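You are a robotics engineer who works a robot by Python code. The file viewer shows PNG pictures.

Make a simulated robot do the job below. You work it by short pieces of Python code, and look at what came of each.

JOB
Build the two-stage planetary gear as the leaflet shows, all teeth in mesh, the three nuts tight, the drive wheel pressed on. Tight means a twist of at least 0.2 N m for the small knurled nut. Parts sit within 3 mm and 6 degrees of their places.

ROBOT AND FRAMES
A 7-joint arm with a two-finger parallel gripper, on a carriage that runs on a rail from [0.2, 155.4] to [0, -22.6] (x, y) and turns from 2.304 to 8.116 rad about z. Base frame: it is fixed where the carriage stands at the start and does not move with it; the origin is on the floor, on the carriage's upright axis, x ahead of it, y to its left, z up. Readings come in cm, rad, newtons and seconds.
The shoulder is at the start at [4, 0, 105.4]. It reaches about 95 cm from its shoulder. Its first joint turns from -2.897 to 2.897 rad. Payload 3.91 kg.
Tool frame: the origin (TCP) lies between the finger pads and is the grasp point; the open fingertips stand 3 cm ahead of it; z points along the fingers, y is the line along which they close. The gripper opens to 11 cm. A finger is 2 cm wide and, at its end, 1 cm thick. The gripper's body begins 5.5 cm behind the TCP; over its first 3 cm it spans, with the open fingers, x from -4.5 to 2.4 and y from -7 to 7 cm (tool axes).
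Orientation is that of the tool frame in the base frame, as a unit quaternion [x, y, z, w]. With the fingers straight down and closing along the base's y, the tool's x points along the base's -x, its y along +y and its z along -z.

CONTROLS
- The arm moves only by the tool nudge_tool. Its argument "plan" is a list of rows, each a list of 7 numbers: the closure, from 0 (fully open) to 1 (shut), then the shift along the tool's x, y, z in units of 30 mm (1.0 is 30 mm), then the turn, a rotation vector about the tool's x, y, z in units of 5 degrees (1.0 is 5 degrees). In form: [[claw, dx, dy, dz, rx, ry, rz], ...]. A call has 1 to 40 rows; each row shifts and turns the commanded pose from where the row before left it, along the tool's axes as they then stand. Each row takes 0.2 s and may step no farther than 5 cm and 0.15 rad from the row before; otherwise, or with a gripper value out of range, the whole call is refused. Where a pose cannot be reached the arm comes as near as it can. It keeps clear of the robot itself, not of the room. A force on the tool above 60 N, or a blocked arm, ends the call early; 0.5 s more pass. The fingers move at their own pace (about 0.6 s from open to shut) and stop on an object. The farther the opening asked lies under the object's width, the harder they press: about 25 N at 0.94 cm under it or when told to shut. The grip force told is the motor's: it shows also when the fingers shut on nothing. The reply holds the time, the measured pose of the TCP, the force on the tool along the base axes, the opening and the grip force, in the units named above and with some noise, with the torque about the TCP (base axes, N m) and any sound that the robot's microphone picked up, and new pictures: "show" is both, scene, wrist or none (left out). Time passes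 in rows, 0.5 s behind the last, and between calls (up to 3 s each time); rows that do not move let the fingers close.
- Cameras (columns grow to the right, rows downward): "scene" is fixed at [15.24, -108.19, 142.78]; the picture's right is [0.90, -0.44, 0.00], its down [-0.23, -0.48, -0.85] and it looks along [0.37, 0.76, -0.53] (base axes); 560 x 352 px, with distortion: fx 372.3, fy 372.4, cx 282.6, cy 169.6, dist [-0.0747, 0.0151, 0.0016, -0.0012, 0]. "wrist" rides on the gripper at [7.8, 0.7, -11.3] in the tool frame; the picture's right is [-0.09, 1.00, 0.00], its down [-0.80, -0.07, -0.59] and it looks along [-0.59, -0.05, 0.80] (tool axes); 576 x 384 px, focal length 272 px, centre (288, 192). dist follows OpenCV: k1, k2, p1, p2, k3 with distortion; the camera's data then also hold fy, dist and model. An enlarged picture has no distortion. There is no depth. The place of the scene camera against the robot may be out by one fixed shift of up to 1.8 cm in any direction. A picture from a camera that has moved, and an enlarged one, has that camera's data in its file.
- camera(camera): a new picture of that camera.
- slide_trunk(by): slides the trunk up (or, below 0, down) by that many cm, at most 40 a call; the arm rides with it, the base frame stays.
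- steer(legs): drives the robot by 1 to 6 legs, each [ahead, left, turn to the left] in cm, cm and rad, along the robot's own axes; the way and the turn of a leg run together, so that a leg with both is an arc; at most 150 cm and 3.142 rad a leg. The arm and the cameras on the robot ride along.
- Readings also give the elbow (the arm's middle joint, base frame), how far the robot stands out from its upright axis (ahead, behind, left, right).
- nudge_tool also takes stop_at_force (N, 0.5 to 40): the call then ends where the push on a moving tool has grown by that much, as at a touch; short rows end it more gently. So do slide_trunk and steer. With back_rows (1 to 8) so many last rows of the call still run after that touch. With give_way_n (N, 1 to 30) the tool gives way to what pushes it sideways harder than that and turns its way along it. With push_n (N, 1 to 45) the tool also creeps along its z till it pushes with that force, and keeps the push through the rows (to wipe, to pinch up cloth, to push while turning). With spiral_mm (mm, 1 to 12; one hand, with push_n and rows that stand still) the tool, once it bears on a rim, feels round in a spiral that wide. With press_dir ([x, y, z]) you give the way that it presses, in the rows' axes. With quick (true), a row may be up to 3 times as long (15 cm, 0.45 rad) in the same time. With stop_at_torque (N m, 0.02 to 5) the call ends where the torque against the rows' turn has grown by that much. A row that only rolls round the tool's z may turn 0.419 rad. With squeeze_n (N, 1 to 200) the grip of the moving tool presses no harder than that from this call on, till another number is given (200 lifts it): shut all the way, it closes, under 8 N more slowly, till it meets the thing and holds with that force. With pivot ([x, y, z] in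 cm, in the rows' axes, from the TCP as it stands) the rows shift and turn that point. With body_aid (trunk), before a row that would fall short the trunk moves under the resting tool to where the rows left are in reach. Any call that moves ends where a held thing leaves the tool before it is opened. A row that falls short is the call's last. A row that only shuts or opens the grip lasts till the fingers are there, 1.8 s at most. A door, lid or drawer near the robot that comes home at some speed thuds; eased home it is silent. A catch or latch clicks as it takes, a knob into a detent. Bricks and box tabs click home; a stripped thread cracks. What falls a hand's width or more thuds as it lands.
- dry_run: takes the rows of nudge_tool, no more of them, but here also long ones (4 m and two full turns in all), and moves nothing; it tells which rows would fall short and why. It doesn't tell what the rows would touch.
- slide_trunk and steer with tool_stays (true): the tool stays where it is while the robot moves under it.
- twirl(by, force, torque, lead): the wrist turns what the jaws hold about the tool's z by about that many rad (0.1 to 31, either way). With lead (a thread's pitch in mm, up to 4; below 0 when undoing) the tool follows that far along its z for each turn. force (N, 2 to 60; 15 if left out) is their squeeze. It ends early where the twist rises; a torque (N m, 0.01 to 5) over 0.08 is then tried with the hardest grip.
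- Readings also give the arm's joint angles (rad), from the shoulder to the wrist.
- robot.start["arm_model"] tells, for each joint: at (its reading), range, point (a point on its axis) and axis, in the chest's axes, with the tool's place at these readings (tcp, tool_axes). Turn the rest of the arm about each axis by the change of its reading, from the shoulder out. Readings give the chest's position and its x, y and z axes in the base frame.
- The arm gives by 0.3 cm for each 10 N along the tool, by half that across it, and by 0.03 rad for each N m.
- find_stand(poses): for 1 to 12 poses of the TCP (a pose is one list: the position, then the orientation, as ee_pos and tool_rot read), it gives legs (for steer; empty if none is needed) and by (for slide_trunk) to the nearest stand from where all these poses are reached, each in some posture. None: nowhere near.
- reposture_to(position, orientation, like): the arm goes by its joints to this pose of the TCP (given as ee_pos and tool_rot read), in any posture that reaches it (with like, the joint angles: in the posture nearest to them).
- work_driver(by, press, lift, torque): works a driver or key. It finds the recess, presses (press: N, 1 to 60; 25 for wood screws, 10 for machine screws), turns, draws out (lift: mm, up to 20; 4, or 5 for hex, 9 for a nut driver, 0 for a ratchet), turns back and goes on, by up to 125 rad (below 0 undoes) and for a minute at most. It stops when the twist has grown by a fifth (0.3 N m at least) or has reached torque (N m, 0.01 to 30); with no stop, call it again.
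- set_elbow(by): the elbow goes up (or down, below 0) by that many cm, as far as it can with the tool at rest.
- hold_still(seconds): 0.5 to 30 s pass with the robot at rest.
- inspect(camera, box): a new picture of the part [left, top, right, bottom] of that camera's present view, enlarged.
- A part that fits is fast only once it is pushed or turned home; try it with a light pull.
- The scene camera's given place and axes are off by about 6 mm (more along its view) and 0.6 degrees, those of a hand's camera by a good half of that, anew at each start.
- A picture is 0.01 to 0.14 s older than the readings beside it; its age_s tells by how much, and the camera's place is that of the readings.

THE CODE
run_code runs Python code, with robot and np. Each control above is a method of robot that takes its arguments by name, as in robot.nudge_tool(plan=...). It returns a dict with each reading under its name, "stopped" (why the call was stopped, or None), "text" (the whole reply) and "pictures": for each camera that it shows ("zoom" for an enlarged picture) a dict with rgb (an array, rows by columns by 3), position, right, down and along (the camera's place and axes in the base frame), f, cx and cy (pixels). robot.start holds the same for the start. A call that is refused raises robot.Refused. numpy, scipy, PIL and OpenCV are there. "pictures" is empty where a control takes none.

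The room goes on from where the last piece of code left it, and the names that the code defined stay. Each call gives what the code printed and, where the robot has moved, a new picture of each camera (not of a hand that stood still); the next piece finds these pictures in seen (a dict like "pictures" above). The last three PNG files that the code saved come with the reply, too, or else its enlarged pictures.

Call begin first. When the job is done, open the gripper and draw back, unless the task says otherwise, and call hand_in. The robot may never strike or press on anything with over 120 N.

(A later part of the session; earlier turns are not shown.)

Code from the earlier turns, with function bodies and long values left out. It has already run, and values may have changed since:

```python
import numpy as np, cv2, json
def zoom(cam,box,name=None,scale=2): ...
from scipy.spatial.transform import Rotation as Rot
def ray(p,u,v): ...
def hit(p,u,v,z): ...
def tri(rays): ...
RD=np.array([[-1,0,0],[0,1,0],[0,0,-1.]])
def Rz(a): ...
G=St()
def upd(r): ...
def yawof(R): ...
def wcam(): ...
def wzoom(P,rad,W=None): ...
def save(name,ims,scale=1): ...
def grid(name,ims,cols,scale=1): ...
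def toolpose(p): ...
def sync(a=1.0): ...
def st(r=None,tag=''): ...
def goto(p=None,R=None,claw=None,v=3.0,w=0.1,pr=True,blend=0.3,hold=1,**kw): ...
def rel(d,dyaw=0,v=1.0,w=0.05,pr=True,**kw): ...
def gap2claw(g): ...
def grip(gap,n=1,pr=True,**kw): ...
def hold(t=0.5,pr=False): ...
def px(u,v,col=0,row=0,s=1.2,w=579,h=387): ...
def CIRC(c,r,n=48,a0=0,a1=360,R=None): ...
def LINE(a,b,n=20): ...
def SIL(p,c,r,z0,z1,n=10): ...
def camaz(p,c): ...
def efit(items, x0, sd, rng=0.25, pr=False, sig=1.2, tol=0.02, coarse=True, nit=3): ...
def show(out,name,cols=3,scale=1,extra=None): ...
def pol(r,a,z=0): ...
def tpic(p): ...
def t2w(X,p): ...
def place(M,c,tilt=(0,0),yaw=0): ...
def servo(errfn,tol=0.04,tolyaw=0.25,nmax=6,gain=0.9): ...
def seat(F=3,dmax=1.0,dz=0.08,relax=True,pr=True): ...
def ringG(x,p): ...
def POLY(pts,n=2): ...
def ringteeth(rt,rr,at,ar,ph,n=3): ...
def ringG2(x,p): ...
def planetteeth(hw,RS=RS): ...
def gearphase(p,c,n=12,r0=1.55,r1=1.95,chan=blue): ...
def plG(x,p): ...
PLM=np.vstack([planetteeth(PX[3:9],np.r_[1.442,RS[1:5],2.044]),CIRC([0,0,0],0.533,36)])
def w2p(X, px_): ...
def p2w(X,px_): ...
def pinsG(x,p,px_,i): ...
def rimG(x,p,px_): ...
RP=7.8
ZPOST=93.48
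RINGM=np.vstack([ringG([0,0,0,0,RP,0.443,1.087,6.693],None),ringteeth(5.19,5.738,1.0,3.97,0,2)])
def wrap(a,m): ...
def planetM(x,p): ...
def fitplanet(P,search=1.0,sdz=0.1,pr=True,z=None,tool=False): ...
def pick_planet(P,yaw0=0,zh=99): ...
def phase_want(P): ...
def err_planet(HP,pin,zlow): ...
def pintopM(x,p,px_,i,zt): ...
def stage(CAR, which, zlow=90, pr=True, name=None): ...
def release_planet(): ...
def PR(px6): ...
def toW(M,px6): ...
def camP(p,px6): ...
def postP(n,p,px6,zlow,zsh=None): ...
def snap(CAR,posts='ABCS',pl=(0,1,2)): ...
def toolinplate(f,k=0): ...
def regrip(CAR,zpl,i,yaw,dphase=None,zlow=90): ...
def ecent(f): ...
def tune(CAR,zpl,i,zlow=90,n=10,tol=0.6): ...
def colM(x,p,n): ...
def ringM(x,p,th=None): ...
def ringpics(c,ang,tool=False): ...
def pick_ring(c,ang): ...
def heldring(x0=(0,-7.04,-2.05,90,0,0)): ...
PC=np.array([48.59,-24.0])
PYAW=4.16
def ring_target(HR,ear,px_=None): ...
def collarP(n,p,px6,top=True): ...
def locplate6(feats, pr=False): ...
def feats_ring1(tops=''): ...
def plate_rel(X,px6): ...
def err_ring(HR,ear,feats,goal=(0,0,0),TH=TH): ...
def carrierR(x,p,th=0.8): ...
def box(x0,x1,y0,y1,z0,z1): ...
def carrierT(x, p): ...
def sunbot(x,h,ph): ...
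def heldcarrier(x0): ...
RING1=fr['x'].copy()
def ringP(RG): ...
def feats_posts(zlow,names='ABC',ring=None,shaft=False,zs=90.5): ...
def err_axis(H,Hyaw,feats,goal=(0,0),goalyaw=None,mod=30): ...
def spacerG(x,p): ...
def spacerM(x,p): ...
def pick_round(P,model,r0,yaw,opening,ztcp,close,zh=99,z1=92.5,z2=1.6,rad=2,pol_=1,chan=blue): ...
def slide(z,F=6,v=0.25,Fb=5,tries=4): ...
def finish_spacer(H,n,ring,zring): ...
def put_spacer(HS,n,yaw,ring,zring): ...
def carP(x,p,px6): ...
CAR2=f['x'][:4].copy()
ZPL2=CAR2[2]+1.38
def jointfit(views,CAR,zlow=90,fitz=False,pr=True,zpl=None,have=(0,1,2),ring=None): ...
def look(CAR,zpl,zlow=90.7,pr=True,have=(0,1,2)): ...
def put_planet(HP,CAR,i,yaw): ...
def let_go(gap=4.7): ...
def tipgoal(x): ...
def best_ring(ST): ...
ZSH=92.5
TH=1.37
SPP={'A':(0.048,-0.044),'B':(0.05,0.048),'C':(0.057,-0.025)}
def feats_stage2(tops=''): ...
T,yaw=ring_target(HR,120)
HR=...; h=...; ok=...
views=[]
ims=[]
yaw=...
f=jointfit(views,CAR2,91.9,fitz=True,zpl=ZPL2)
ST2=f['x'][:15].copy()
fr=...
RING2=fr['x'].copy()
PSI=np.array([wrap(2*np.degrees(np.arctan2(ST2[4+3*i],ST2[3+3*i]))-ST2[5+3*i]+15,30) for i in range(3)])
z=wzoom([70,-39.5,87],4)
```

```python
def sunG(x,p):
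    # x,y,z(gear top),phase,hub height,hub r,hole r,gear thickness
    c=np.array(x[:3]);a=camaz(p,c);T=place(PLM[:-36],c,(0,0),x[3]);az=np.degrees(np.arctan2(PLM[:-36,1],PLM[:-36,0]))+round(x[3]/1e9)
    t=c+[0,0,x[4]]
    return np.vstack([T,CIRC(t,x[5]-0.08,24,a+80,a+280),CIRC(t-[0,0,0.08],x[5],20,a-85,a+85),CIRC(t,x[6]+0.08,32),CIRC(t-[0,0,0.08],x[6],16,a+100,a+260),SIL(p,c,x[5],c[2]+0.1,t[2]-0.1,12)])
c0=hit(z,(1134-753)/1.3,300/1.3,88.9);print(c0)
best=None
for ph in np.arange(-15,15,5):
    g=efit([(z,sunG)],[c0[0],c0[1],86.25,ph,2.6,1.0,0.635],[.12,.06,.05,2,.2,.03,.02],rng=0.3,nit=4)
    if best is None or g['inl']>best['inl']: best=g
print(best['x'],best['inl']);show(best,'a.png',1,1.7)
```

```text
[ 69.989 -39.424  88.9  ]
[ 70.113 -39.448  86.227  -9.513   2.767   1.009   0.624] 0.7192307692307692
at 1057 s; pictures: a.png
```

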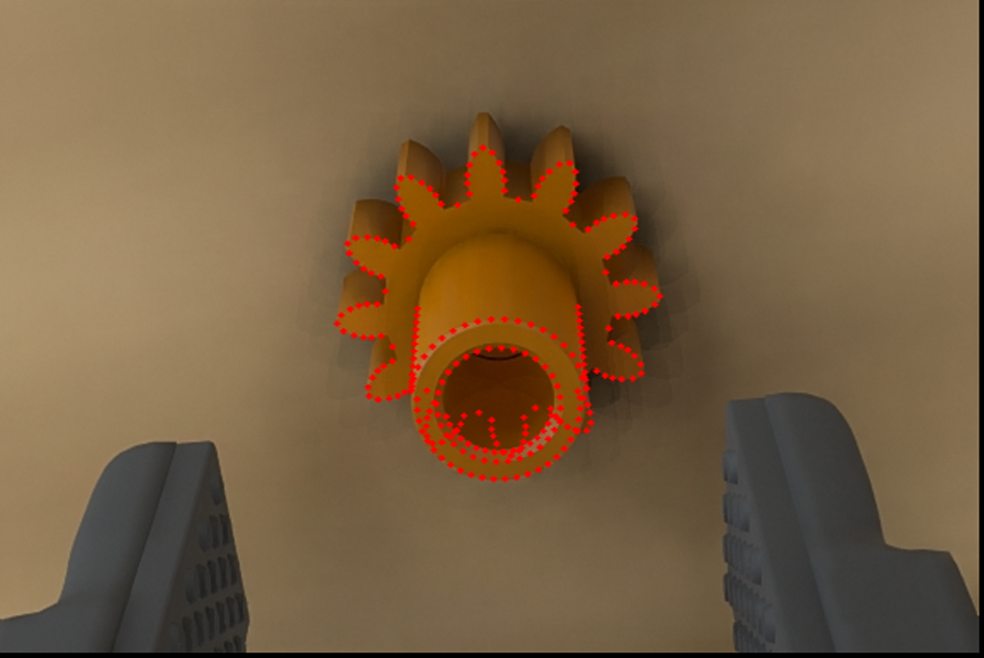

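```python
SX=best['x'].copy()
def sunT(x,p):
    t=x[4:6] if len(x)>4 else (0,0);R=Rot.from_rotvec(np.radians([t[0],t[1],0])).as_matrix()@Rz(x[3]);q=dict(position=R.T@(p['position']-np.array(x[:3])))
    M=sunG([0,0,0,0,2.77,1.005,0.628],q);a=camaz(q,[0,0]);n=len(PLM)-36
    az=np.degrees(np.arctan2(M[:n,1],M[:n,0]));keep=np.r_[np.abs(wrap(az-a,360))<110,np.ones(len(M)-n,bool)]
    return np.hstack([place(M,x,t,x[3]),keep[:,None]*1.0])
goto([SX[0],SX[1],93],-10,claw=gap2claw(3.8),v=1.5,pr=False);hold();wcam();z=wzoom([SX[0],SX[1],87.3],3)
f=efit([(z,sunT)],SX[:4],[.1,.1,.08,1],rng=0.3,pr=True,nit=4);e=(f['x'][:3]-toolpose(G.W)[0])[:2];print(e)
def heldsun(x0): return efit([(tpic(wzoom(t2w(np.array(x0[:3])+[0,0,1],G.W),3)),sunT)],x0,[.1,.05,.08,1,.5,1],rng=0.3,pr=True,nit=4)
if f['inl']>0.6 and np.linalg.norm(e)<0.5:
    r=goto([G.cp[0]+e[0],G.cp[1]+e[1],89.9],v=0.4,blend=0,stop_at_force=4)
    if not r['stopped']:
        grip(0.8);hold(0.5);rel([0,0,3],pr=False);hold(0.5,True);wcam()
        h=heldsun([0,0,-3.68,0.4,0,0]);HS=h['x'];show(h,'a.png',1,1.7)
```

```text
fit [ 70.034 -39.514  86.204  -9.576] sd [0.013 0.005 0.03  0.127] inl 0.83 [(170, 204)]
[-0.053  0.013]
 t 1061.2 p [70.06, -39.42, 89.82] yaw -9.87 z [-0.002  0.    -1.   ] F [-0.4, 0.9, -0.3] M [0.0, -0.01, 0.0] gap 3.75 0.0  
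 t 1061.8 p [70.06, -39.42, 89.81] yaw -9.87 z [-0.002  0.    -1.   ] F [0.17, -0.21, 0.45] M [-0.03, 0.03, -0.02] gap 1.89 24.9  
 t 1064.2 p [69.91, -39.49, 92.9] yaw -9.76 z [-0.002  0.    -1.   ] F [0.44, -0.66, -0.39] M [0.0, 0.02, -0.01] gap 1.89 25.0  
fit [ 0.071 -0.006 -3.685  0.3   -0.069 -0.352] sd [0.016 0.008 0.032 0.257 0.203 0.24 ] inl 0.61 [(125, 204)]
at 1064 s; pictures: scene, wrist, a.png
```

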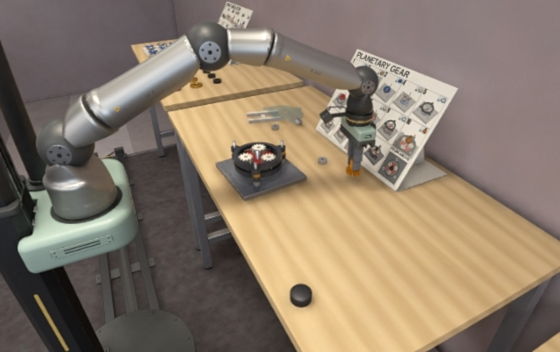

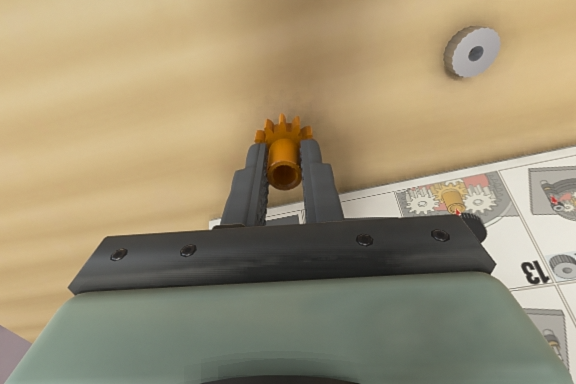

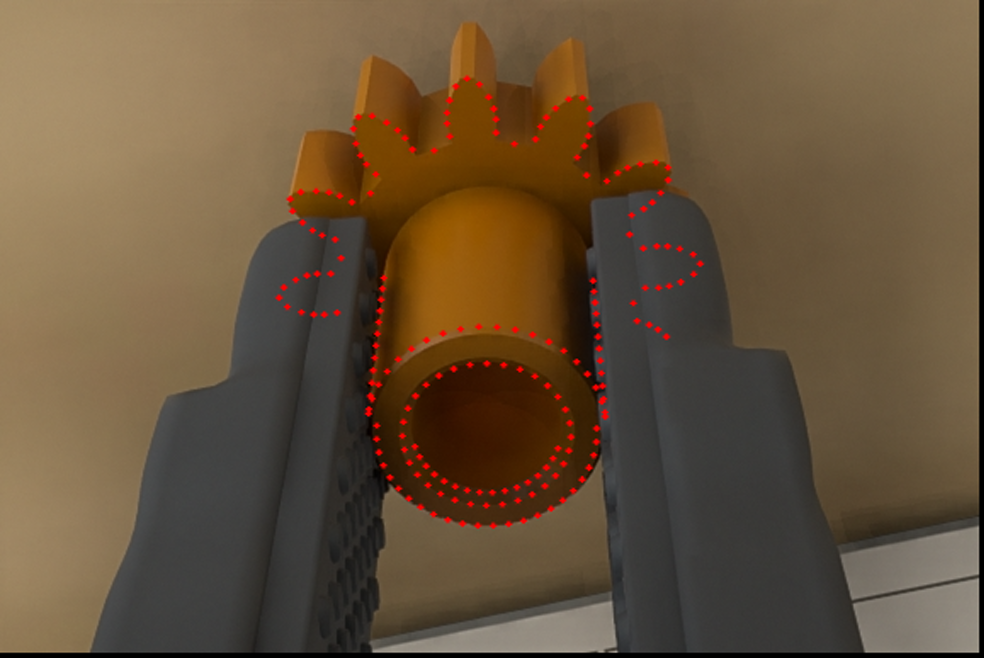

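```python
def feats_top(tops='ABC',planets=True):
    F=[]
    for n in 'ABC':
        c=pol(RP,120*'CBA'.index(n))
        def fn(p,x,n=n,c=c):
            M=ringP(RING2);dd=np.linalg.norm(M[:,:2]-c[:2],axis=1);o=[M[(dd<3.0)&(dd>0.7)]]
            if n in tops: o.append(postP(n,p,x,92.2))
            return np.vstack(o)
        F.append((c*0.9+[0,0,92.2],2.8,fn))
    if planets:
        for i in range(3):
            F.append((np.r_[ST2[3+3*i:5+3*i],91.575],2.8,lambda p,x,i=i:place(PLM,[ST2[3+3*i],ST2[4+3*i],91.575],(0,0),ST2[5+3*i])))
    return F
H=place(np.array([[0,0,-1.3,1,0,0.]]),HS,HS[4:6],HS[3])[0,:3];print(H)
goto([67,-38,100.5],v=2,pr=False);goto([PC[0]-0.07,PC[1],100.5],PYAW-7.9-HS[3],v=2,pr=False);goto([None,None,ZSH+0.35-H[2]],v=1,pr=False)
F3=feats_top()
ok=servo(lambda:err_axis(H,HS[3],F3,goal=(-0.01,-0.01),goalyaw=-7.9),tol=0.045,tolyaw=0.3,nmax=7,gain=0.75);print(ok)
show(G.pf,'a.png',3,0.9)
if ok and slide(91.58+0.2-H[2],4,0.1,Fb=3.5):
    servo(lambda:err_axis(H,HS[3],F3,goal=(-0.02,-0.015),goalyaw=-7.9),tol=0.04,tolyaw=0.3,nmax=5,gain=0.7)
    hold(0.6,True);seat(2,1.9,0.09);hold();wcam();err_axis(H,HS[3],F3);st()
```

```text
[ 0.079 -0.007 -4.985]
  at [-0.017  0.114 92.786] ang -8.14 inl 0.80  err [ 0.016 -0.123] yaw 0.24
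  at [ 0.023 -0.022 92.757] ang -7.64 inl 0.80  err [-0.033  0.009] yaw -0.26
True
down: z 96.77 (aim 96.76) xy [ 48.6  -24.08] F [-0.38, 0.36, -0.08] M [-0.01, 0.03, 0.01] gap 1.89 
  at [ 0.082 -0.035 91.75 ] ang -7.64 inl 0.79  err [-0.103  0.013] yaw -0.26
  at [ 0.016  0.008 91.73 ] ang -8.18 inl 0.79  err [-0.034 -0.026] yaw 0.28
  at [ 0.017  0.011 91.71 ] ang -7.66 inl 0.79  err [-0.035 -0.029] yaw -0.24
  at [ 0.007 -0.032 91.698] ang -7.65 inl 0.78  err [-0.028  0.015] yaw -0.25
 t 1079.5 p [48.47, -23.98, 96.71] yaw -3.67 z [ 0.004  0.006 -1.   ] F [0.87, 1.46, -0.54] M [0.07, -0.06, -0.01] gap 1.89 24.9  
seat [(96.71, [1.07, 1.26, -0.02]), (96.62, [1.54, 1.85, 0.57]), (96.54, [1.19, 2.21, 0.25]), (96.35, [1.32, 2.46, 0.59]), (96.23, [2.61, 0.69, 0.05]), (96.29, [0.58, 0.18, -0.48]), (96.11, [1.13, 1.64, -0.14]), (95.93, [0.71, 0.55, -0.09]), (95.92, [0.27, -0.23, -0.4]), (95.87, [0.1, 0.15, -0.12]), (95.76, [0.06, 0.1, -0.28]), (95.64, [-0.34, -0.22, -0.62]), (95.48, [-0.19, -0.03, -0.27]), (95.49, [-0.01, 0.27, -0.45]), (95.38, [1.83, 1.78, 0.2]), (95.38, [2.41, 0.53, 0.2]), (95.16, [0.62, 0.17, 1.33]), (95.16, [-0.09, 0.09, 3.22])]
  at [ 0.006 -0.015 90.21 ] ang -7.67 inl 0.78 t 1099.8 p [48.53, -23.95, 95.16] yaw -3.78 z [ 0.002  0.002 -1.   ] F [-0.04, -0.27, 2.48] M [-0.02, -0.01, 0.01] gap 1.89 24.6
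at 1100 s; pictures: scene, wrist, a.png
```

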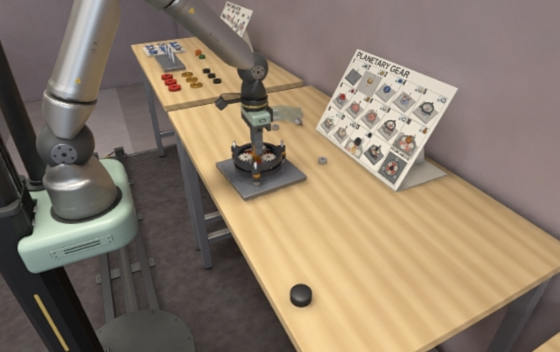

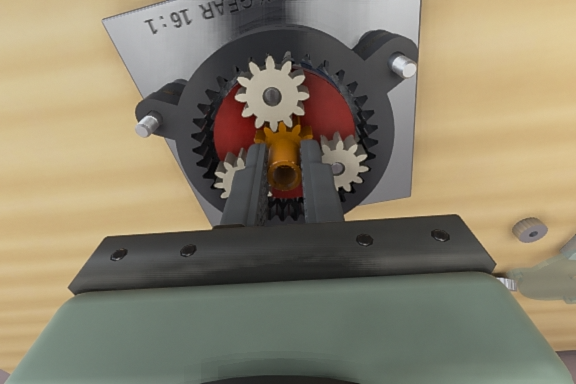

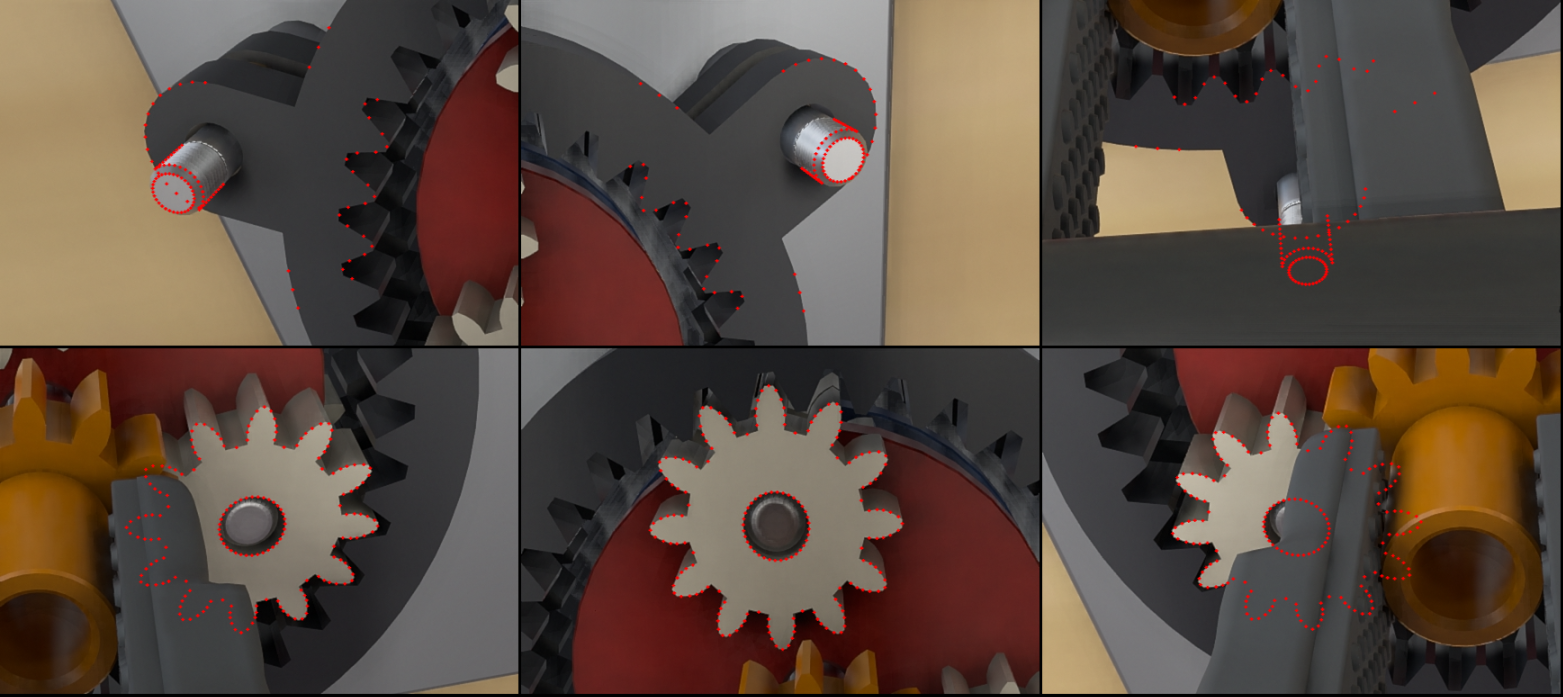

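```python
rel([0,0,0.08],pr=False)
r=rel([0,0,0],9,w=0.03,stop_at_torque=0.15);hold(0.6,True)
grip(3.0,pr=False);hold(0.5);rel([0,0,2.5],v=0.7,pr=False);goto([None,None,100],v=2,blend=0,pr=False)
views=[];ims=[]
for yaw in (4,64):
    goto(np.r_[PC-pol(0.5,yaw)[:2],100],yaw,claw=0,pr=False);views.append(snap(CAR2,'ABC'));ims.append(wzoom([*PC,91.5],8))
f=jointfit(views,CAR2,91.9,fitz=True,zpl=ZPL2);ST2=f['x'][:15].copy()
fr=efit([(ims[k],lambda x,p,px6=f['x'][15+6*k:21+6*k]:toW(place(RINGM,x,x[4:6],x[3]),px6)) for k in range(2)],RING2,[.04,.04,.1,.3,.3,.3],pr=True);RING2=fr['x'].copy()
fs_=efit([(ims[k],lambda x,p,px6=f['x'][15+6*k:21+6*k]:toW(sunT(x,camP(p,px6)),px6)) for k in range(2)],[0,0,91.5,1.3,0,0],[.04,.04,.1,1,.3,.3],pr=True)
grid('a.png',ims,2,1.3)
```

```text
t 1102.2 p [48.54, -23.94, 95.16] yaw 5.16 z [-0.     0.002 -1.   ] F [-0.2, -0.1, 3.2] M [-0.03, 0.05, -0.03] gap 1.89 25.2  
 t 1102.8 p [48.54, -23.94, 95.16] yaw 5.16 z [-0.     0.002 -1.   ] F [-0.01, 0.18, 2.77] M [0.0, -0.03, 0.0] gap 1.89 25.2  
 planet 0 [1.812 3.086] off pin [-0.018  0.042] err -1.28, about carrier centre -1.55
 planet 1 [-3.623 -0.005] off pin [ 0.008 -0.04 ] err 1.63, about carrier centre 0.43
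 planet 2 [ 1.756 -3.18 ] off pin [0.051 0.01 ] err -0.89, about carrier centre 0.57
 carrier [-0.032 -0.037 58.852] z [91.578 92.5   91.429] inl 0.96
fit [-0.039  0.003 91.637  0.029 -0.031  0.047] sd [0.002 0.002 0.004 0.019 0.049 0.039] inl 0.78 [(327, 426), (305, 386)]
fit [-0.042 -0.    91.576  1.283  0.17  -0.316] sd [0.004 0.004 0.009 0.099 0.111 0.102] inl 0.70 [(139, 204), (148, 204)]
at 1111 s; pictures: scene, wrist, a.png
```

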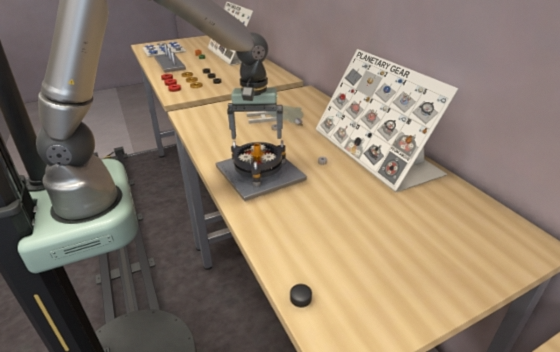

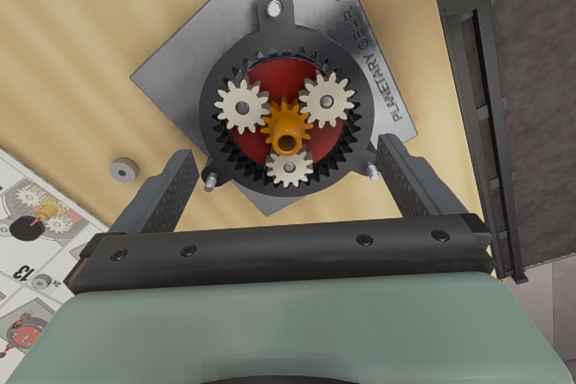

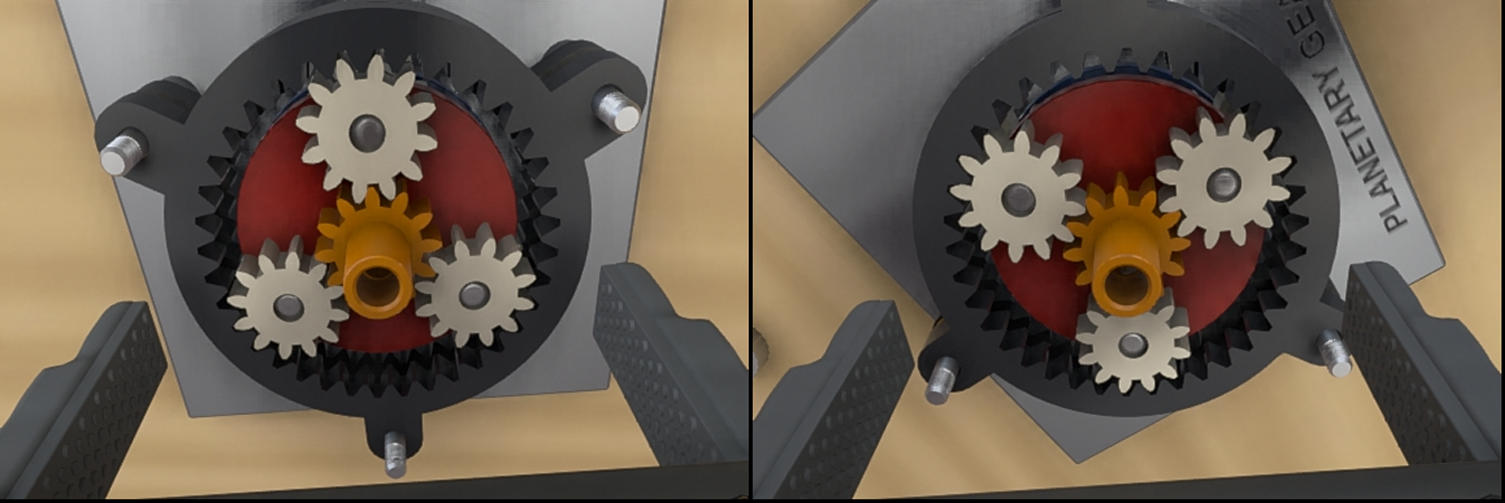

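```python
goto([52,-22,103],0,pr=False)
r=upd(robot.steer(legs=[[0,27,0]]));sync();st();print(r['chest position'])
COV=[]
for P,yaw in (((68,8,98),0),((70,12,98),-70),((70,7,98),60)):
    goto(P,yaw,claw=0,pr=False);hold();wcam();COV.append([wzoom([73.4,8.6,86],9)]+[wzoom(q,3.2) for q in ([72.2,1.2,86],[67.3,14,87],[73.4,8.6,86])])
grid('a.png',[q for c in COV for q in c],4,0.68)
```

```text
t 1116.6 p [51.94, 4.53, 102.88] yaw -0.34 z [ 0.  0. -1.] F [-0.2, -0.4, 0.4] M [-0.01, 0.0, 0.02] gap 10.98 0.0  
[-0.01, 3.9, 105.46]
at 1130 s; pictures: scene, wrist, a.png
```

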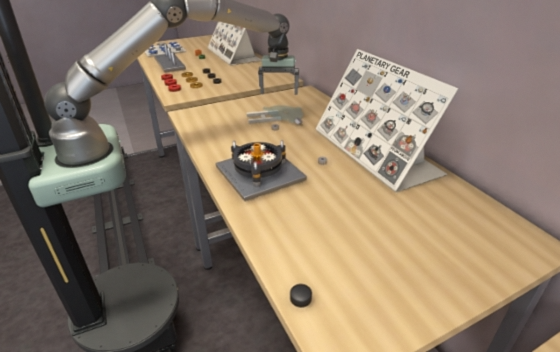

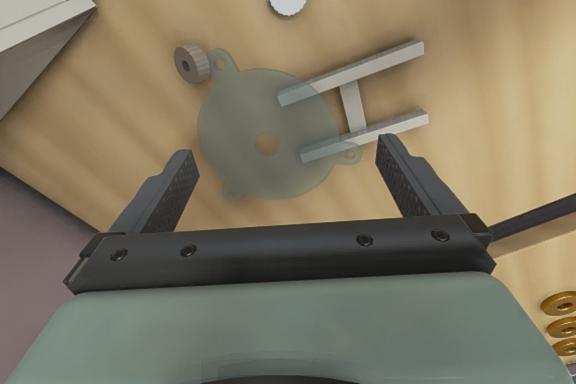

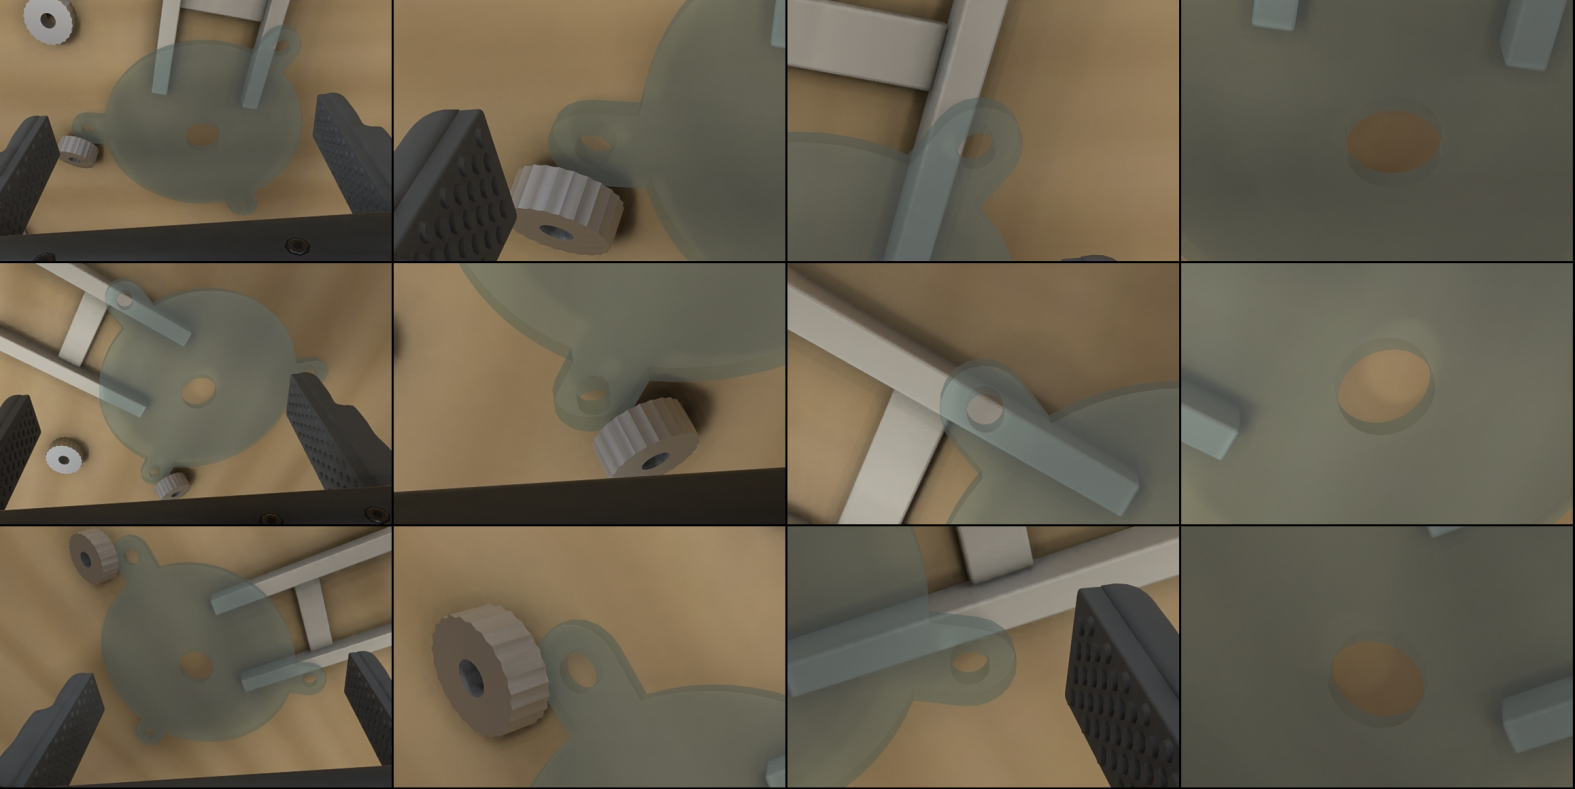

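```python
def T3(col,pts): return tri([ray(COV[k][col],*px(u,v,col,k,0.68)) for k,(u,v) in enumerate(pts) if u])
E1,e=T3(1,[(597,143),(593,395),(581,671)]);print('ear1',E1,np.array(e))
E2,e=T3(2,[(976,145),(985,408),(970,662)]);print('ear2',E2,np.array(e))
E3,e=T3(0,[(242,203),(312,369),(149,733)]);print('ear3',E3,np.array(e))
CC,e=T3(3,[(1393,142),(1386,386),(1378,678)]);print('c',CC,np.array(e))
NT,e=T3(1,[(556,232),(655,461),(471,678)]);print('nut face',NT,np.array(e))
print('rail1 end',T3(0,[(159,93),(143,412),(214,606)]),'rail2 end',T3(0,[(250,107),(188,339),(244,683)]))
n=np.cross(E2-E1,E3-E1);n/=np.linalg.norm(n);n*=np.sign(n[2]);print('normal',n,np.degrees(np.arccos(n[2])),[np.linalg.norm(E-CC) for E in (E1,E2,E3)])
def coverL(q,th,R,er,hr,cr):
    # origin at the top face's centre; q: camera in the cover's frame
    o=[];a0=camaz(q,[0,0])
    for i in range(3):
        a=120*i;c=pol(RP,a);az=camaz(q,c)
        for zz,side in ((0,180),(-th,0)):
            M=np.vstack([CIRC(c+[0,0,zz],er,20,a-88,a+88),CIRC([0,0,zz],R,36,a+13,a+107)]+[LINE(pol(R+0.15,a,zz)+pol(er,a+s_*90),pol(RP,a,zz)+pol(er,a+s_*90),4)[:, :]*np.r_[1,1,1,[-s_]*3] for s_ in (1,-1)])
            nrm=np.stack([M[:,4],-M[:,3]],1);d=q['position'][:2]-M[:,:2];fc=(nrm*d).sum(1)/np.linalg.norm(d,axis=1)
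            o.append(np.hstack([M,((fc<-0.05) if side else (fc>0.05))[:,None]*1.0]))
        o.append(np.hstack([np.vstack([CIRC(c,hr,10,az-70,az+70),CIRC(c-[0,0,th],hr,10,az+110,az+250)]),np.ones((20,1))]))
    o.append(np.hstack([np.vstack([CIRC([0,0,0],cr,16,a0-75,a0+75),CIRC([0,0,-th],cr,16,a0+105,a0+255)]),np.ones((32,1))]))
    return np.vstack(o)
def Rof(x): return Rot.from_rotvec(np.radians([x[4],x[5],0])).as_matrix()@Rz(x[3])
def coverM(x,p,dims=None):
    dims=CD if dims is None else dims
    q=dict(position=Rof(x).T@(p['position']-np.array(x[:3])));return place(coverL(q,*dims),x,x[4:6],x[3])
rv=np.degrees(np.cross([0,0,1],n));x0=np.r_[CC+n*0.2,np.degrees(np.arctan2(*(E2-CC)[1::-1])),rv[:2]]
def cvG(x,p,k):
    y=x[:6].copy();y[:3]+=x[11+3*k:14+3*k];return coverM(y,p,x[6:11])
f=efit([(q,lambda x,p,k=k:cvG(x,p,k)) for k in range(3) for q in COV[k]],np.r_[x0,0.4,6.3,1.05,0.45,1.15,[0]*9],[.05,.05,.05,.5,.5,.5,.06,.2,.06,.03,.06]+[.05]*9,rng=0.45,pr=True,nit=5)
show(f,'a.png',4,0.68)
```

```text
ear1 [72.409  1.36  86.286] [0.029 0.099 0.098]
ear2 [67.509 13.777 87.359] [0.005 0.079 0.084]
ear3 [80.873 11.981 85.125] [0.117 0.135 0.108]
c [73.549  8.985 86.298] [0.01  0.062 0.058]
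nut face [74.539 -0.055 86.827] [0.017 0.091 0.087]
rail1 end (array([70.249,  6.385, 86.28 ]), [np.float64(0.04517150595251055), np.float64(0.058974518511294254), np.float64(0.037132956058709816)]) rail2 end (array([71.76 , 12.171, 86.115]), [np.float64(0.09332634645324152), np.float64(0.042093133443089806), np.float64(0.06863437452822972)])
normal [ 0.162 -0.021  0.987] 9.407162630860975 [np.float64(7.709912630000649), np.float64(7.782588672658747), np.float64(7.999106604520473)]
fit [ 73.632   8.977  86.477 141.828   2.093   7.82    0.575   6.695   1.092   0.456   1.192   0.064   0.013  -0.01   -0.097  -0.089  -0.012   0.084   0.072
   0.004] sd [0.025 0.025 0.026 0.016 0.035 0.032 0.009 0.003 0.003 0.003 0.003 0.025 0.025 0.026 0.025 0.025 0.026 0.025 0.025 0.026] inl 0.89 [(239, 278), (54, 61), (61, 63), (33, 33), (223, 278), (65, 71), (59, 61), (33, 33), (257, 280), (54, 61), (62, 62), (32, 32)]
at 1130 s; pictures: a.png
```

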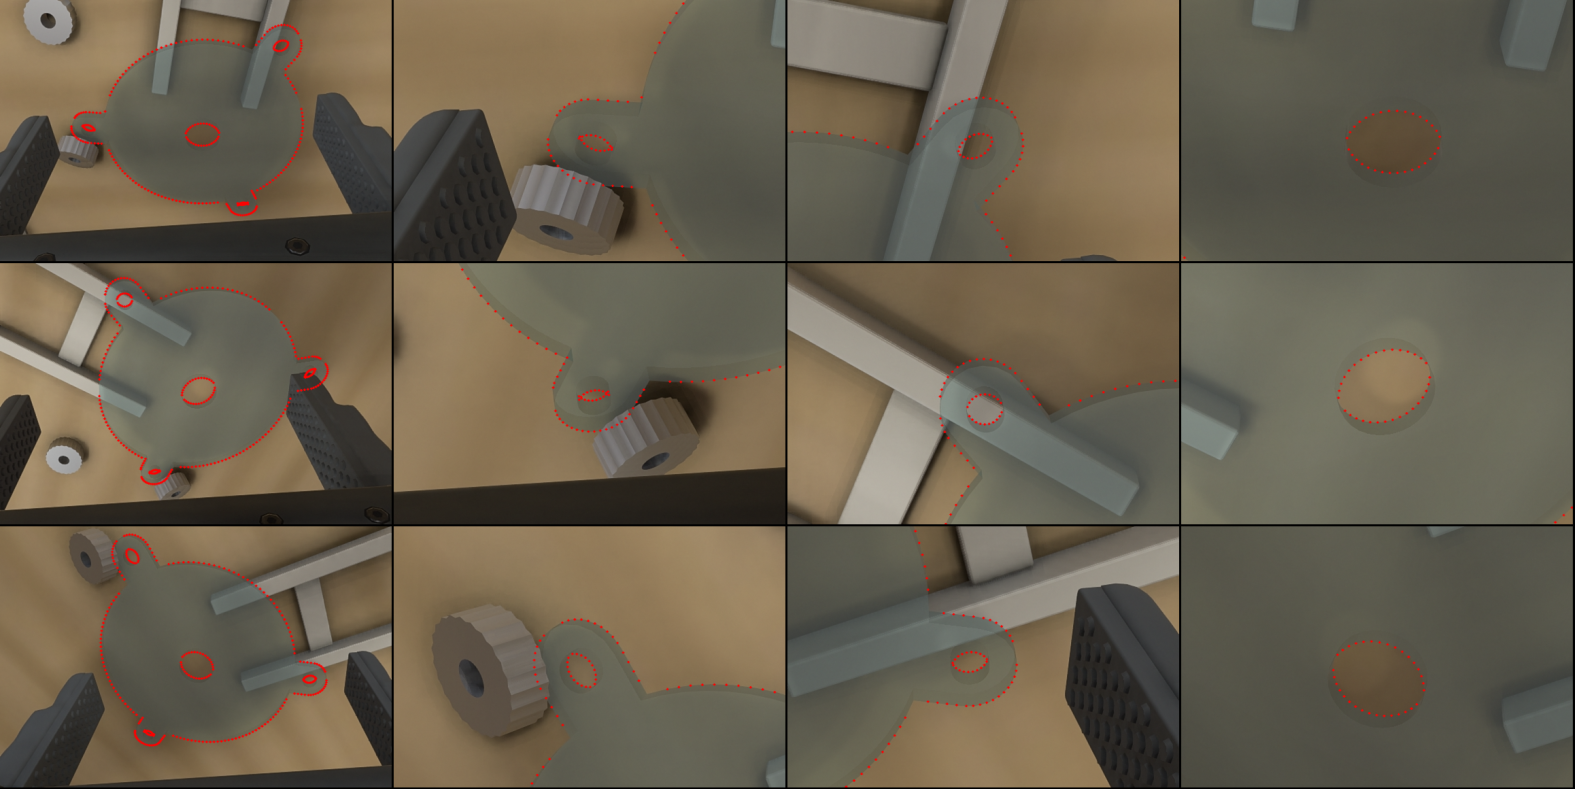

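```python
CD=f['x'][6:11].copy();CP=f['x'][:6].copy()
def cover_grasp(CP):
    R=Rof(CP);return np.array(CP[:3])+R@np.array([7.75,0,-CD[0]-0.2+2.97]),R@RD
def coverpics(CP,tool=False):
    T=(lambda X:t2w(X,G.W)) if tool else (lambda X:X);R=Rof(CP);c=np.array(CP[:3])
    zs=[wzoom(T(c+R@v),r_) for v,r_ in ((pol(7.3,0),2.5),(pol(6.7,55),4),(pol(6.7,-55),4),(pol(1.2,0),2.0))]
    return [tpic(z) for z in zs] if tool else zs
Pg,Rg=cover_grasp(CP);print(Pg,yawof(Rg))
goto([66,11,99],110,claw=gap2claw(3.5),pr=False);goto(Pg-Rg[:,2]*5,Rg);print(G.last['joint angles']);hold();wcam()
f=efit([(z,coverM) for z in coverpics(CP)],CP,[.1,.1,.1,.4,.3,.3],rng=0.3,pr=True,nit=4);CP=f['x'].copy()
Pg,Rg=cover_grasp(CP);goto(Pg-Rg[:,2]*1.6,Rg,v=1);hold();wcam()
f=efit([(z,coverM) for z in coverpics(CP)],CP,[.1,.1,.1,.4,.3,.3],rng=0.3,pr=True,nit=4);show(f,'a.png',2,1.1)
Pg,Rg=cover_grasp(f['x']);tp,tR=toolpose(G.W);print(tR.T@(Pg-tp),np.degrees(Rot.from_matrix(tR.T@Rg).as_rotvec()))
```

```text
[67.906 13.669 89.653] 141.61992319528662
 t 1134.7 p [68.55, 13.76, 94.68] yaw 141.74 z [-0.14   0.034 -0.99 ] F [0.0, -0.5, 1.0] M [0.02, 0.0, 0.0] gap 3.49 0.1  
[0.115, 1.011, 0.565, 0.995, -0.414, 1.372, -2.126]
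fit [ 73.552   8.941  86.464 141.738   2.062   7.847] sd [0.008 0.007 0.018 0.069 0.182 0.16 ] inl 0.94 [(60, 62), (35, 42), (51, 53), (15, 15)]
 t 1137.0 p [68.06, 13.65, 91.4] yaw 141.64 z [-0.138  0.035 -0.99 ] F [0.6, -0.3, -0.1] M [0.02, 0.01, -0.01] gap 3.49 0.1  
fit [ 73.575   8.888  86.469 141.775   2.062   7.877] sd [0.008 0.007 0.015 0.065 0.149 0.132] inl 0.96 [(57, 58), (43, 49), (58, 59), (17, 17)]
[-0.069  0.018  1.643] [ 0.033 -0.01  -0.052]
at 1137 s; pictures: scene, wrist, a.png
```

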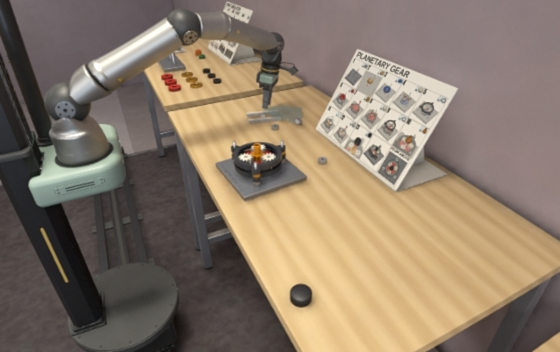

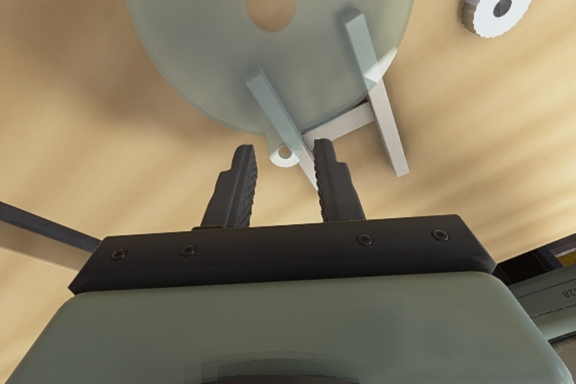

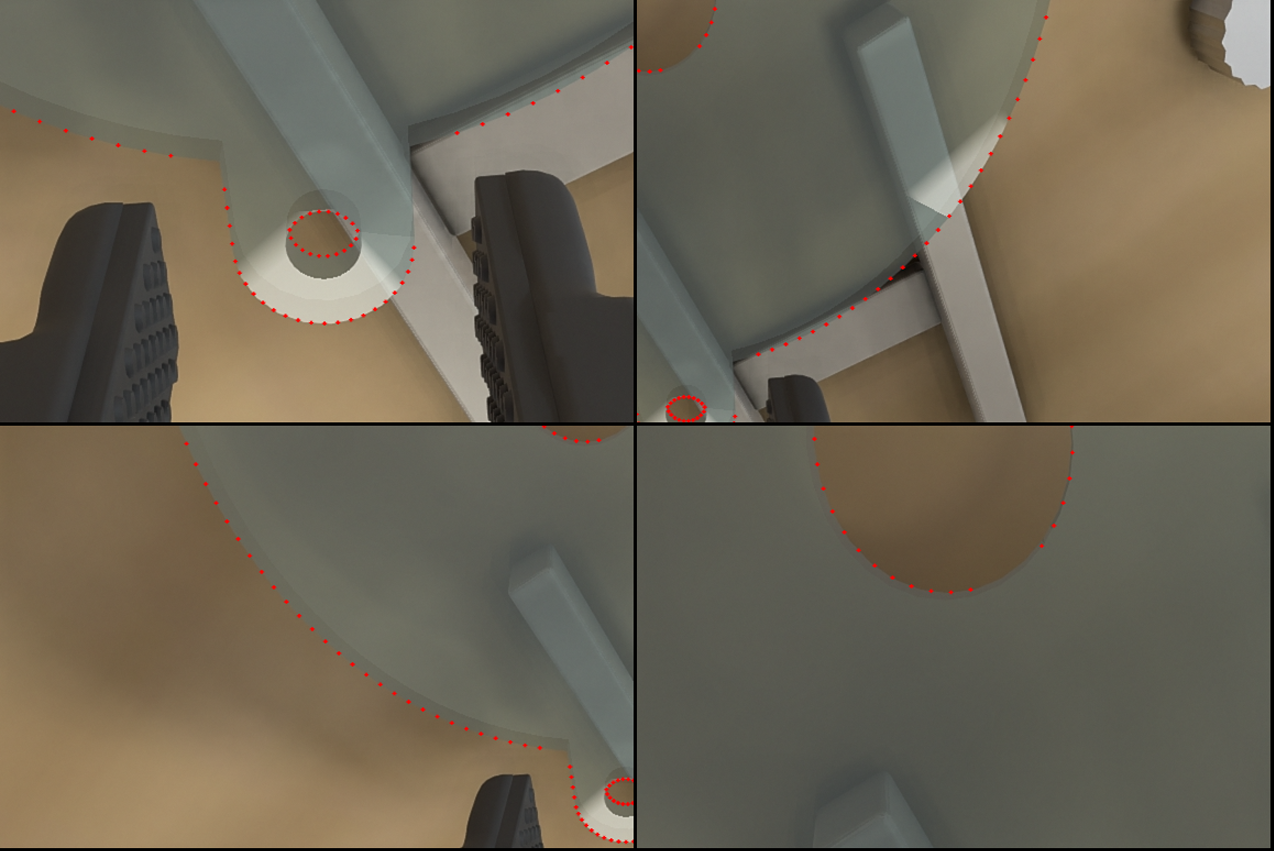

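```python
e=Pg-tp
r=rel(e,v=0.25,stop_at_force=3)
def heldcover(x0): return efit([(z,coverM) for z in coverpics(x0,True)],x0,[.08,.1,.15,.6,.5,1.5],rng=0.35,pr=True,nit=4)
if not r['stopped']:
    wcam();z0=wzoom(G.p+G.R[:,2]*2.5,2.5)
    grip(0);hold(0.7,True);wcam();h=heldcover([-7.75,0,-2.2,0,0,0])
    u=Rof(CP)[:,0];nn=Rof(CP)[:,2]
    rel(nn*0.25,v=0.2);hold(0.6,True);wcam();h=heldcover(h['x'])
    rel(u*3,v=0.2);hold(0.6,True);wcam();h=heldcover(h['x'])
    grid('a.png',[z0]+show(h,None)[:3],2,1.1)
    zoom('scene',[230,90,323,148],'b.png')
```

```text
t 1139.6 p [67.88, 13.43, 89.57] yaw 141.49 z [-0.138  0.035 -0.99 ] F [-0.8, -0.1, 0.7] M [-0.02, 0.0, -0.01] gap 3.49 0.1  
 t 1140.2 p [67.87, 13.42, 89.58] yaw 141.39 z [-0.139  0.038 -0.99 ] F [-0.23, -0.17, 0.17] M [0.01, 0.04, 0.03] gap 2.18 24.6  
 t 1140.9 p [67.88, 13.43, 89.58] yaw 141.39 z [-0.139  0.038 -0.99 ] F [-0.15, -0.09, 0.15] M [0.0, 0.01, -0.01] gap 2.18 25.7  
fit [-7.701 -0.043 -2.216  0.331 -0.023  0.059] sd [0.007 0.008 0.015 0.062 0.156 0.12 ] inl 0.93 [(57, 59), (48, 54), (56, 61), (18, 18)]
 t 1142.0 p [67.83, 13.7, 89.76] yaw 141.50 z [-0.139  0.038 -0.99 ] F [-0.3, -0.5, -0.8] M [0.04, 0.04, 0.0] gap 2.18 25.1  
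 t 1142.6 p [67.83, 13.69, 89.76] yaw 141.60 z [-0.139  0.038 -0.99 ] F [0.14, -0.03, -1.06] M [0.07, 0.05, -0.03] gap 2.18 24.8  
fit [-7.701 -0.044 -2.223  0.345 -0.009 -0.003] sd [0.007 0.008 0.015 0.066 0.164 0.123] inl 0.93 [(56, 58), (51, 55), (53, 59), (16, 18)]
 t 1146.8 p [65.54, 15.53, 90.28] yaw 141.60 z [-0.139  0.038 -0.99 ] F [-0.1, 0.1, -0.7] M [0.04, 0.07, 0.04] gap 2.18 25.7  
 t 1147.4 p [65.54, 15.53, 90.29] yaw 141.60 z [-0.139  0.038 -0.99 ] F [0.05, 0.39, -0.93] M [0.06, 0.06, 0.0] gap 2.18 24.8  
fit [-7.702 -0.043 -2.231  0.33   0.032 -0.072] sd [0.007 0.008 0.016 0.062 0.161 0.124] inl 0.94 [(56, 58), (52, 55), (55, 59), (16, 18)]
at 1147 s; pictures: scene, wrist, a.png, b.png
```

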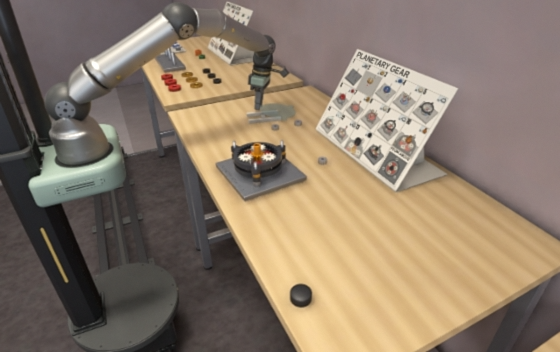

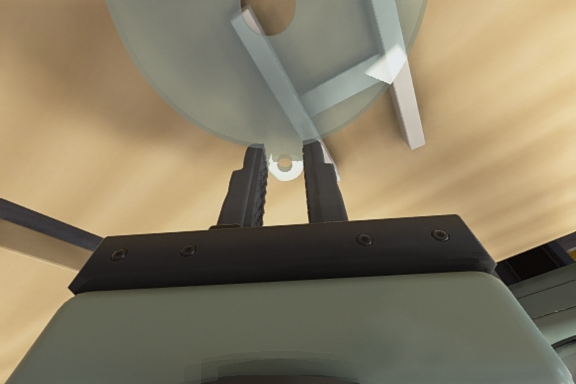

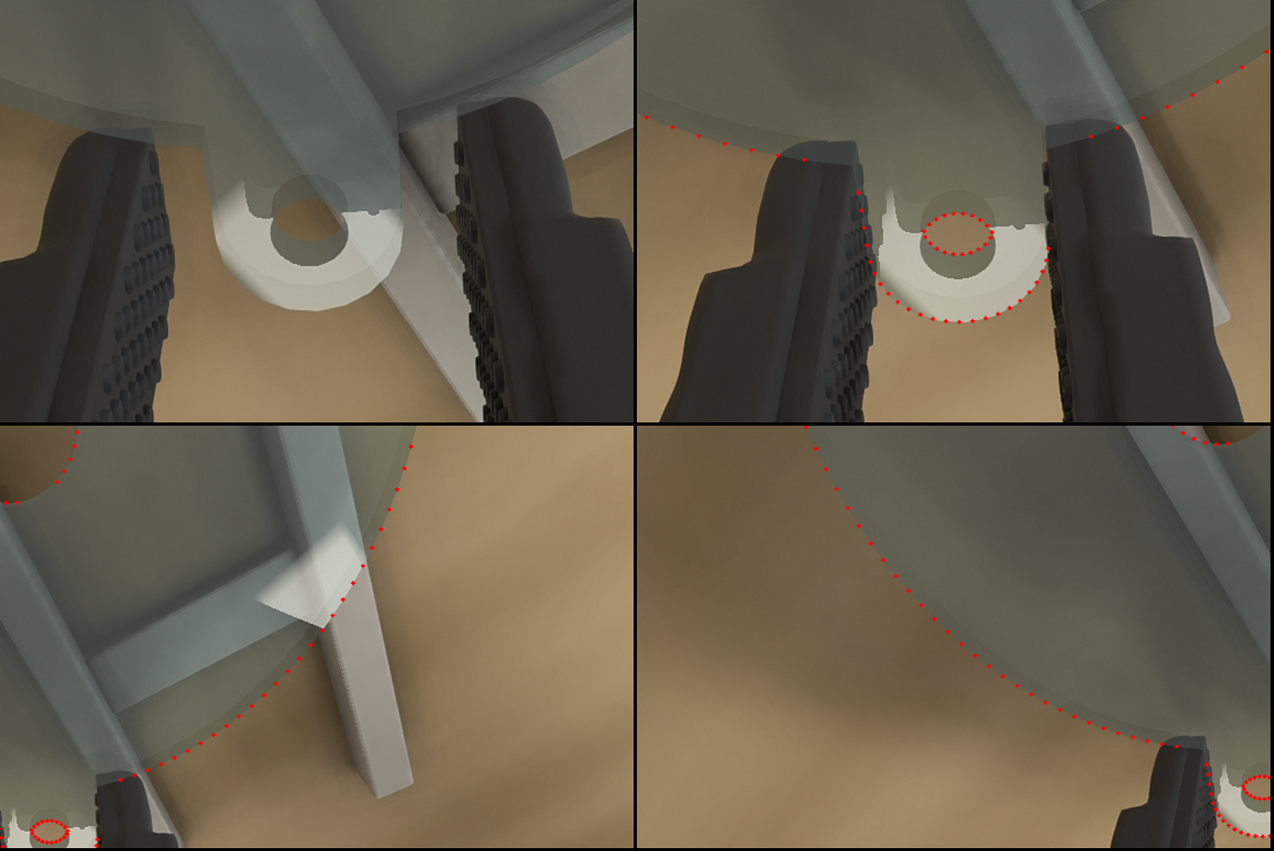

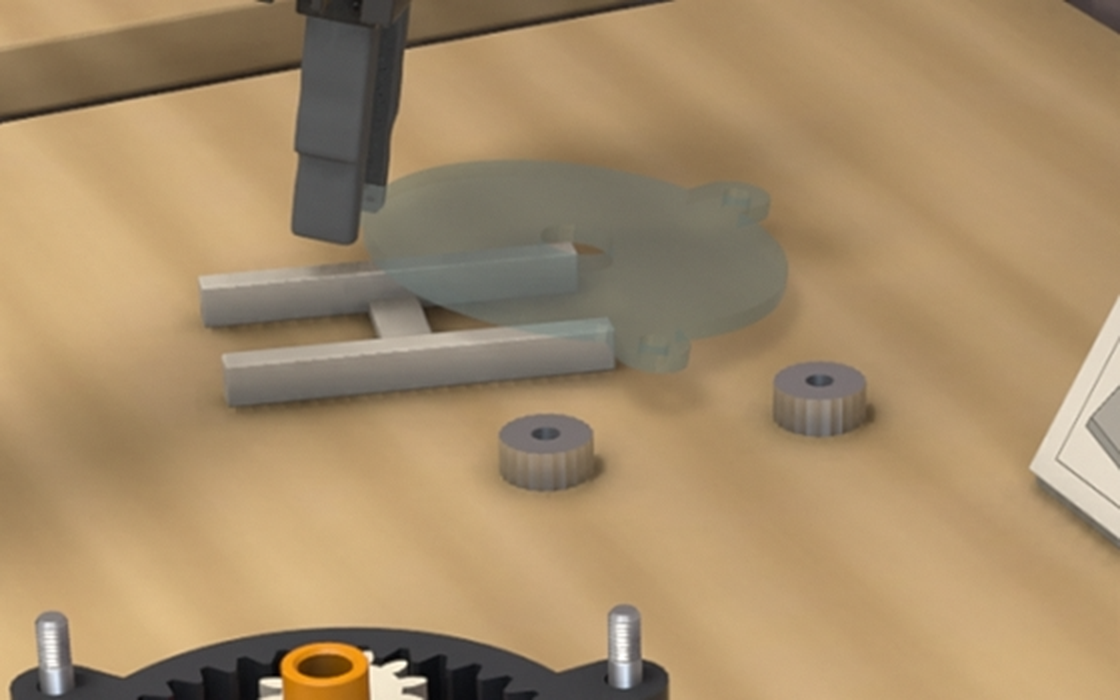

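```python
HCV=h['x'].copy()
rel([0,0,4],v=0.7,pr=False);goto([60,8,101],135,v=1.5,w=0.05,pr=False)
T,yaw=ring_target(HCV,120);print(T,yaw)
goto([T[0],T[1],101],yaw,v=1.5,w=0.05);goto([None,None,97.8],v=0.7);hold();wcam();print(G.last['joint angles'])
h=heldcover(HCV);HCV=h['x'].copy()
def feats_cover():
    F=[];c=pol(RP,120)
    def ringpart(a,rad):
        M=ringP(RING2);return M[np.linalg.norm(M[:,:2]-pol(6.3,a)[:2],axis=1)<rad]
    F.append((pol(7,120,92.2),2.8,lambda p,x:np.vstack([ringpart(120,3),postP('B',p,x,92.2)])))
    for i,a in ((0,60),(1,180)):
        F.append((pol(4.7,a,91.6),3.5,lambda p,x,i=i,a=a:np.vstack([ringpart(a,3.3),place(PLM,[ST2[3+3*i],ST2[4+3*i],91.578],(0,0),ST2[5+3*i])])))
    return F
err_ring(HCV,120,feats_cover(),TH=CD[0])
grid('a.png',show(G.pf,None)+show(h,None)[:3],3,0.9)
```

```text
[ 44.266 -17.626] 123.82979743777588
 t 1156.9 p [44.29, -17.69, 101.0] yaw 123.69 z [ 0.002 -0.001 -1.   ] F [-1.0, 0.1, -0.9] M [0.04, 0.04, 0.01] gap 2.18 24.6  
 t 1158.6 p [44.38, -17.8, 97.62] yaw 123.69 z [ 0.002 -0.001 -1.   ] F [0.5, -0.1, 0.1] M [0.05, 0.06, 0.04] gap 2.18 24.2  
[0.915, 0.393, 0.515, 1.965, -0.253, 0.843, -2.428]
fit [-7.701 -0.038 -2.244  0.293 -0.055 -0.159] sd [0.007 0.007 0.015 0.059 0.151 0.124] inl 0.96 [(57, 58), (53, 55), (56, 59), (16, 17)]
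  ring centre [-0.016 -0.085 94.842] ang -0.17 hole z [94.842 94.827 94.859] inl 0.93
at 1159 s; pictures: scene, wrist, a.png
```

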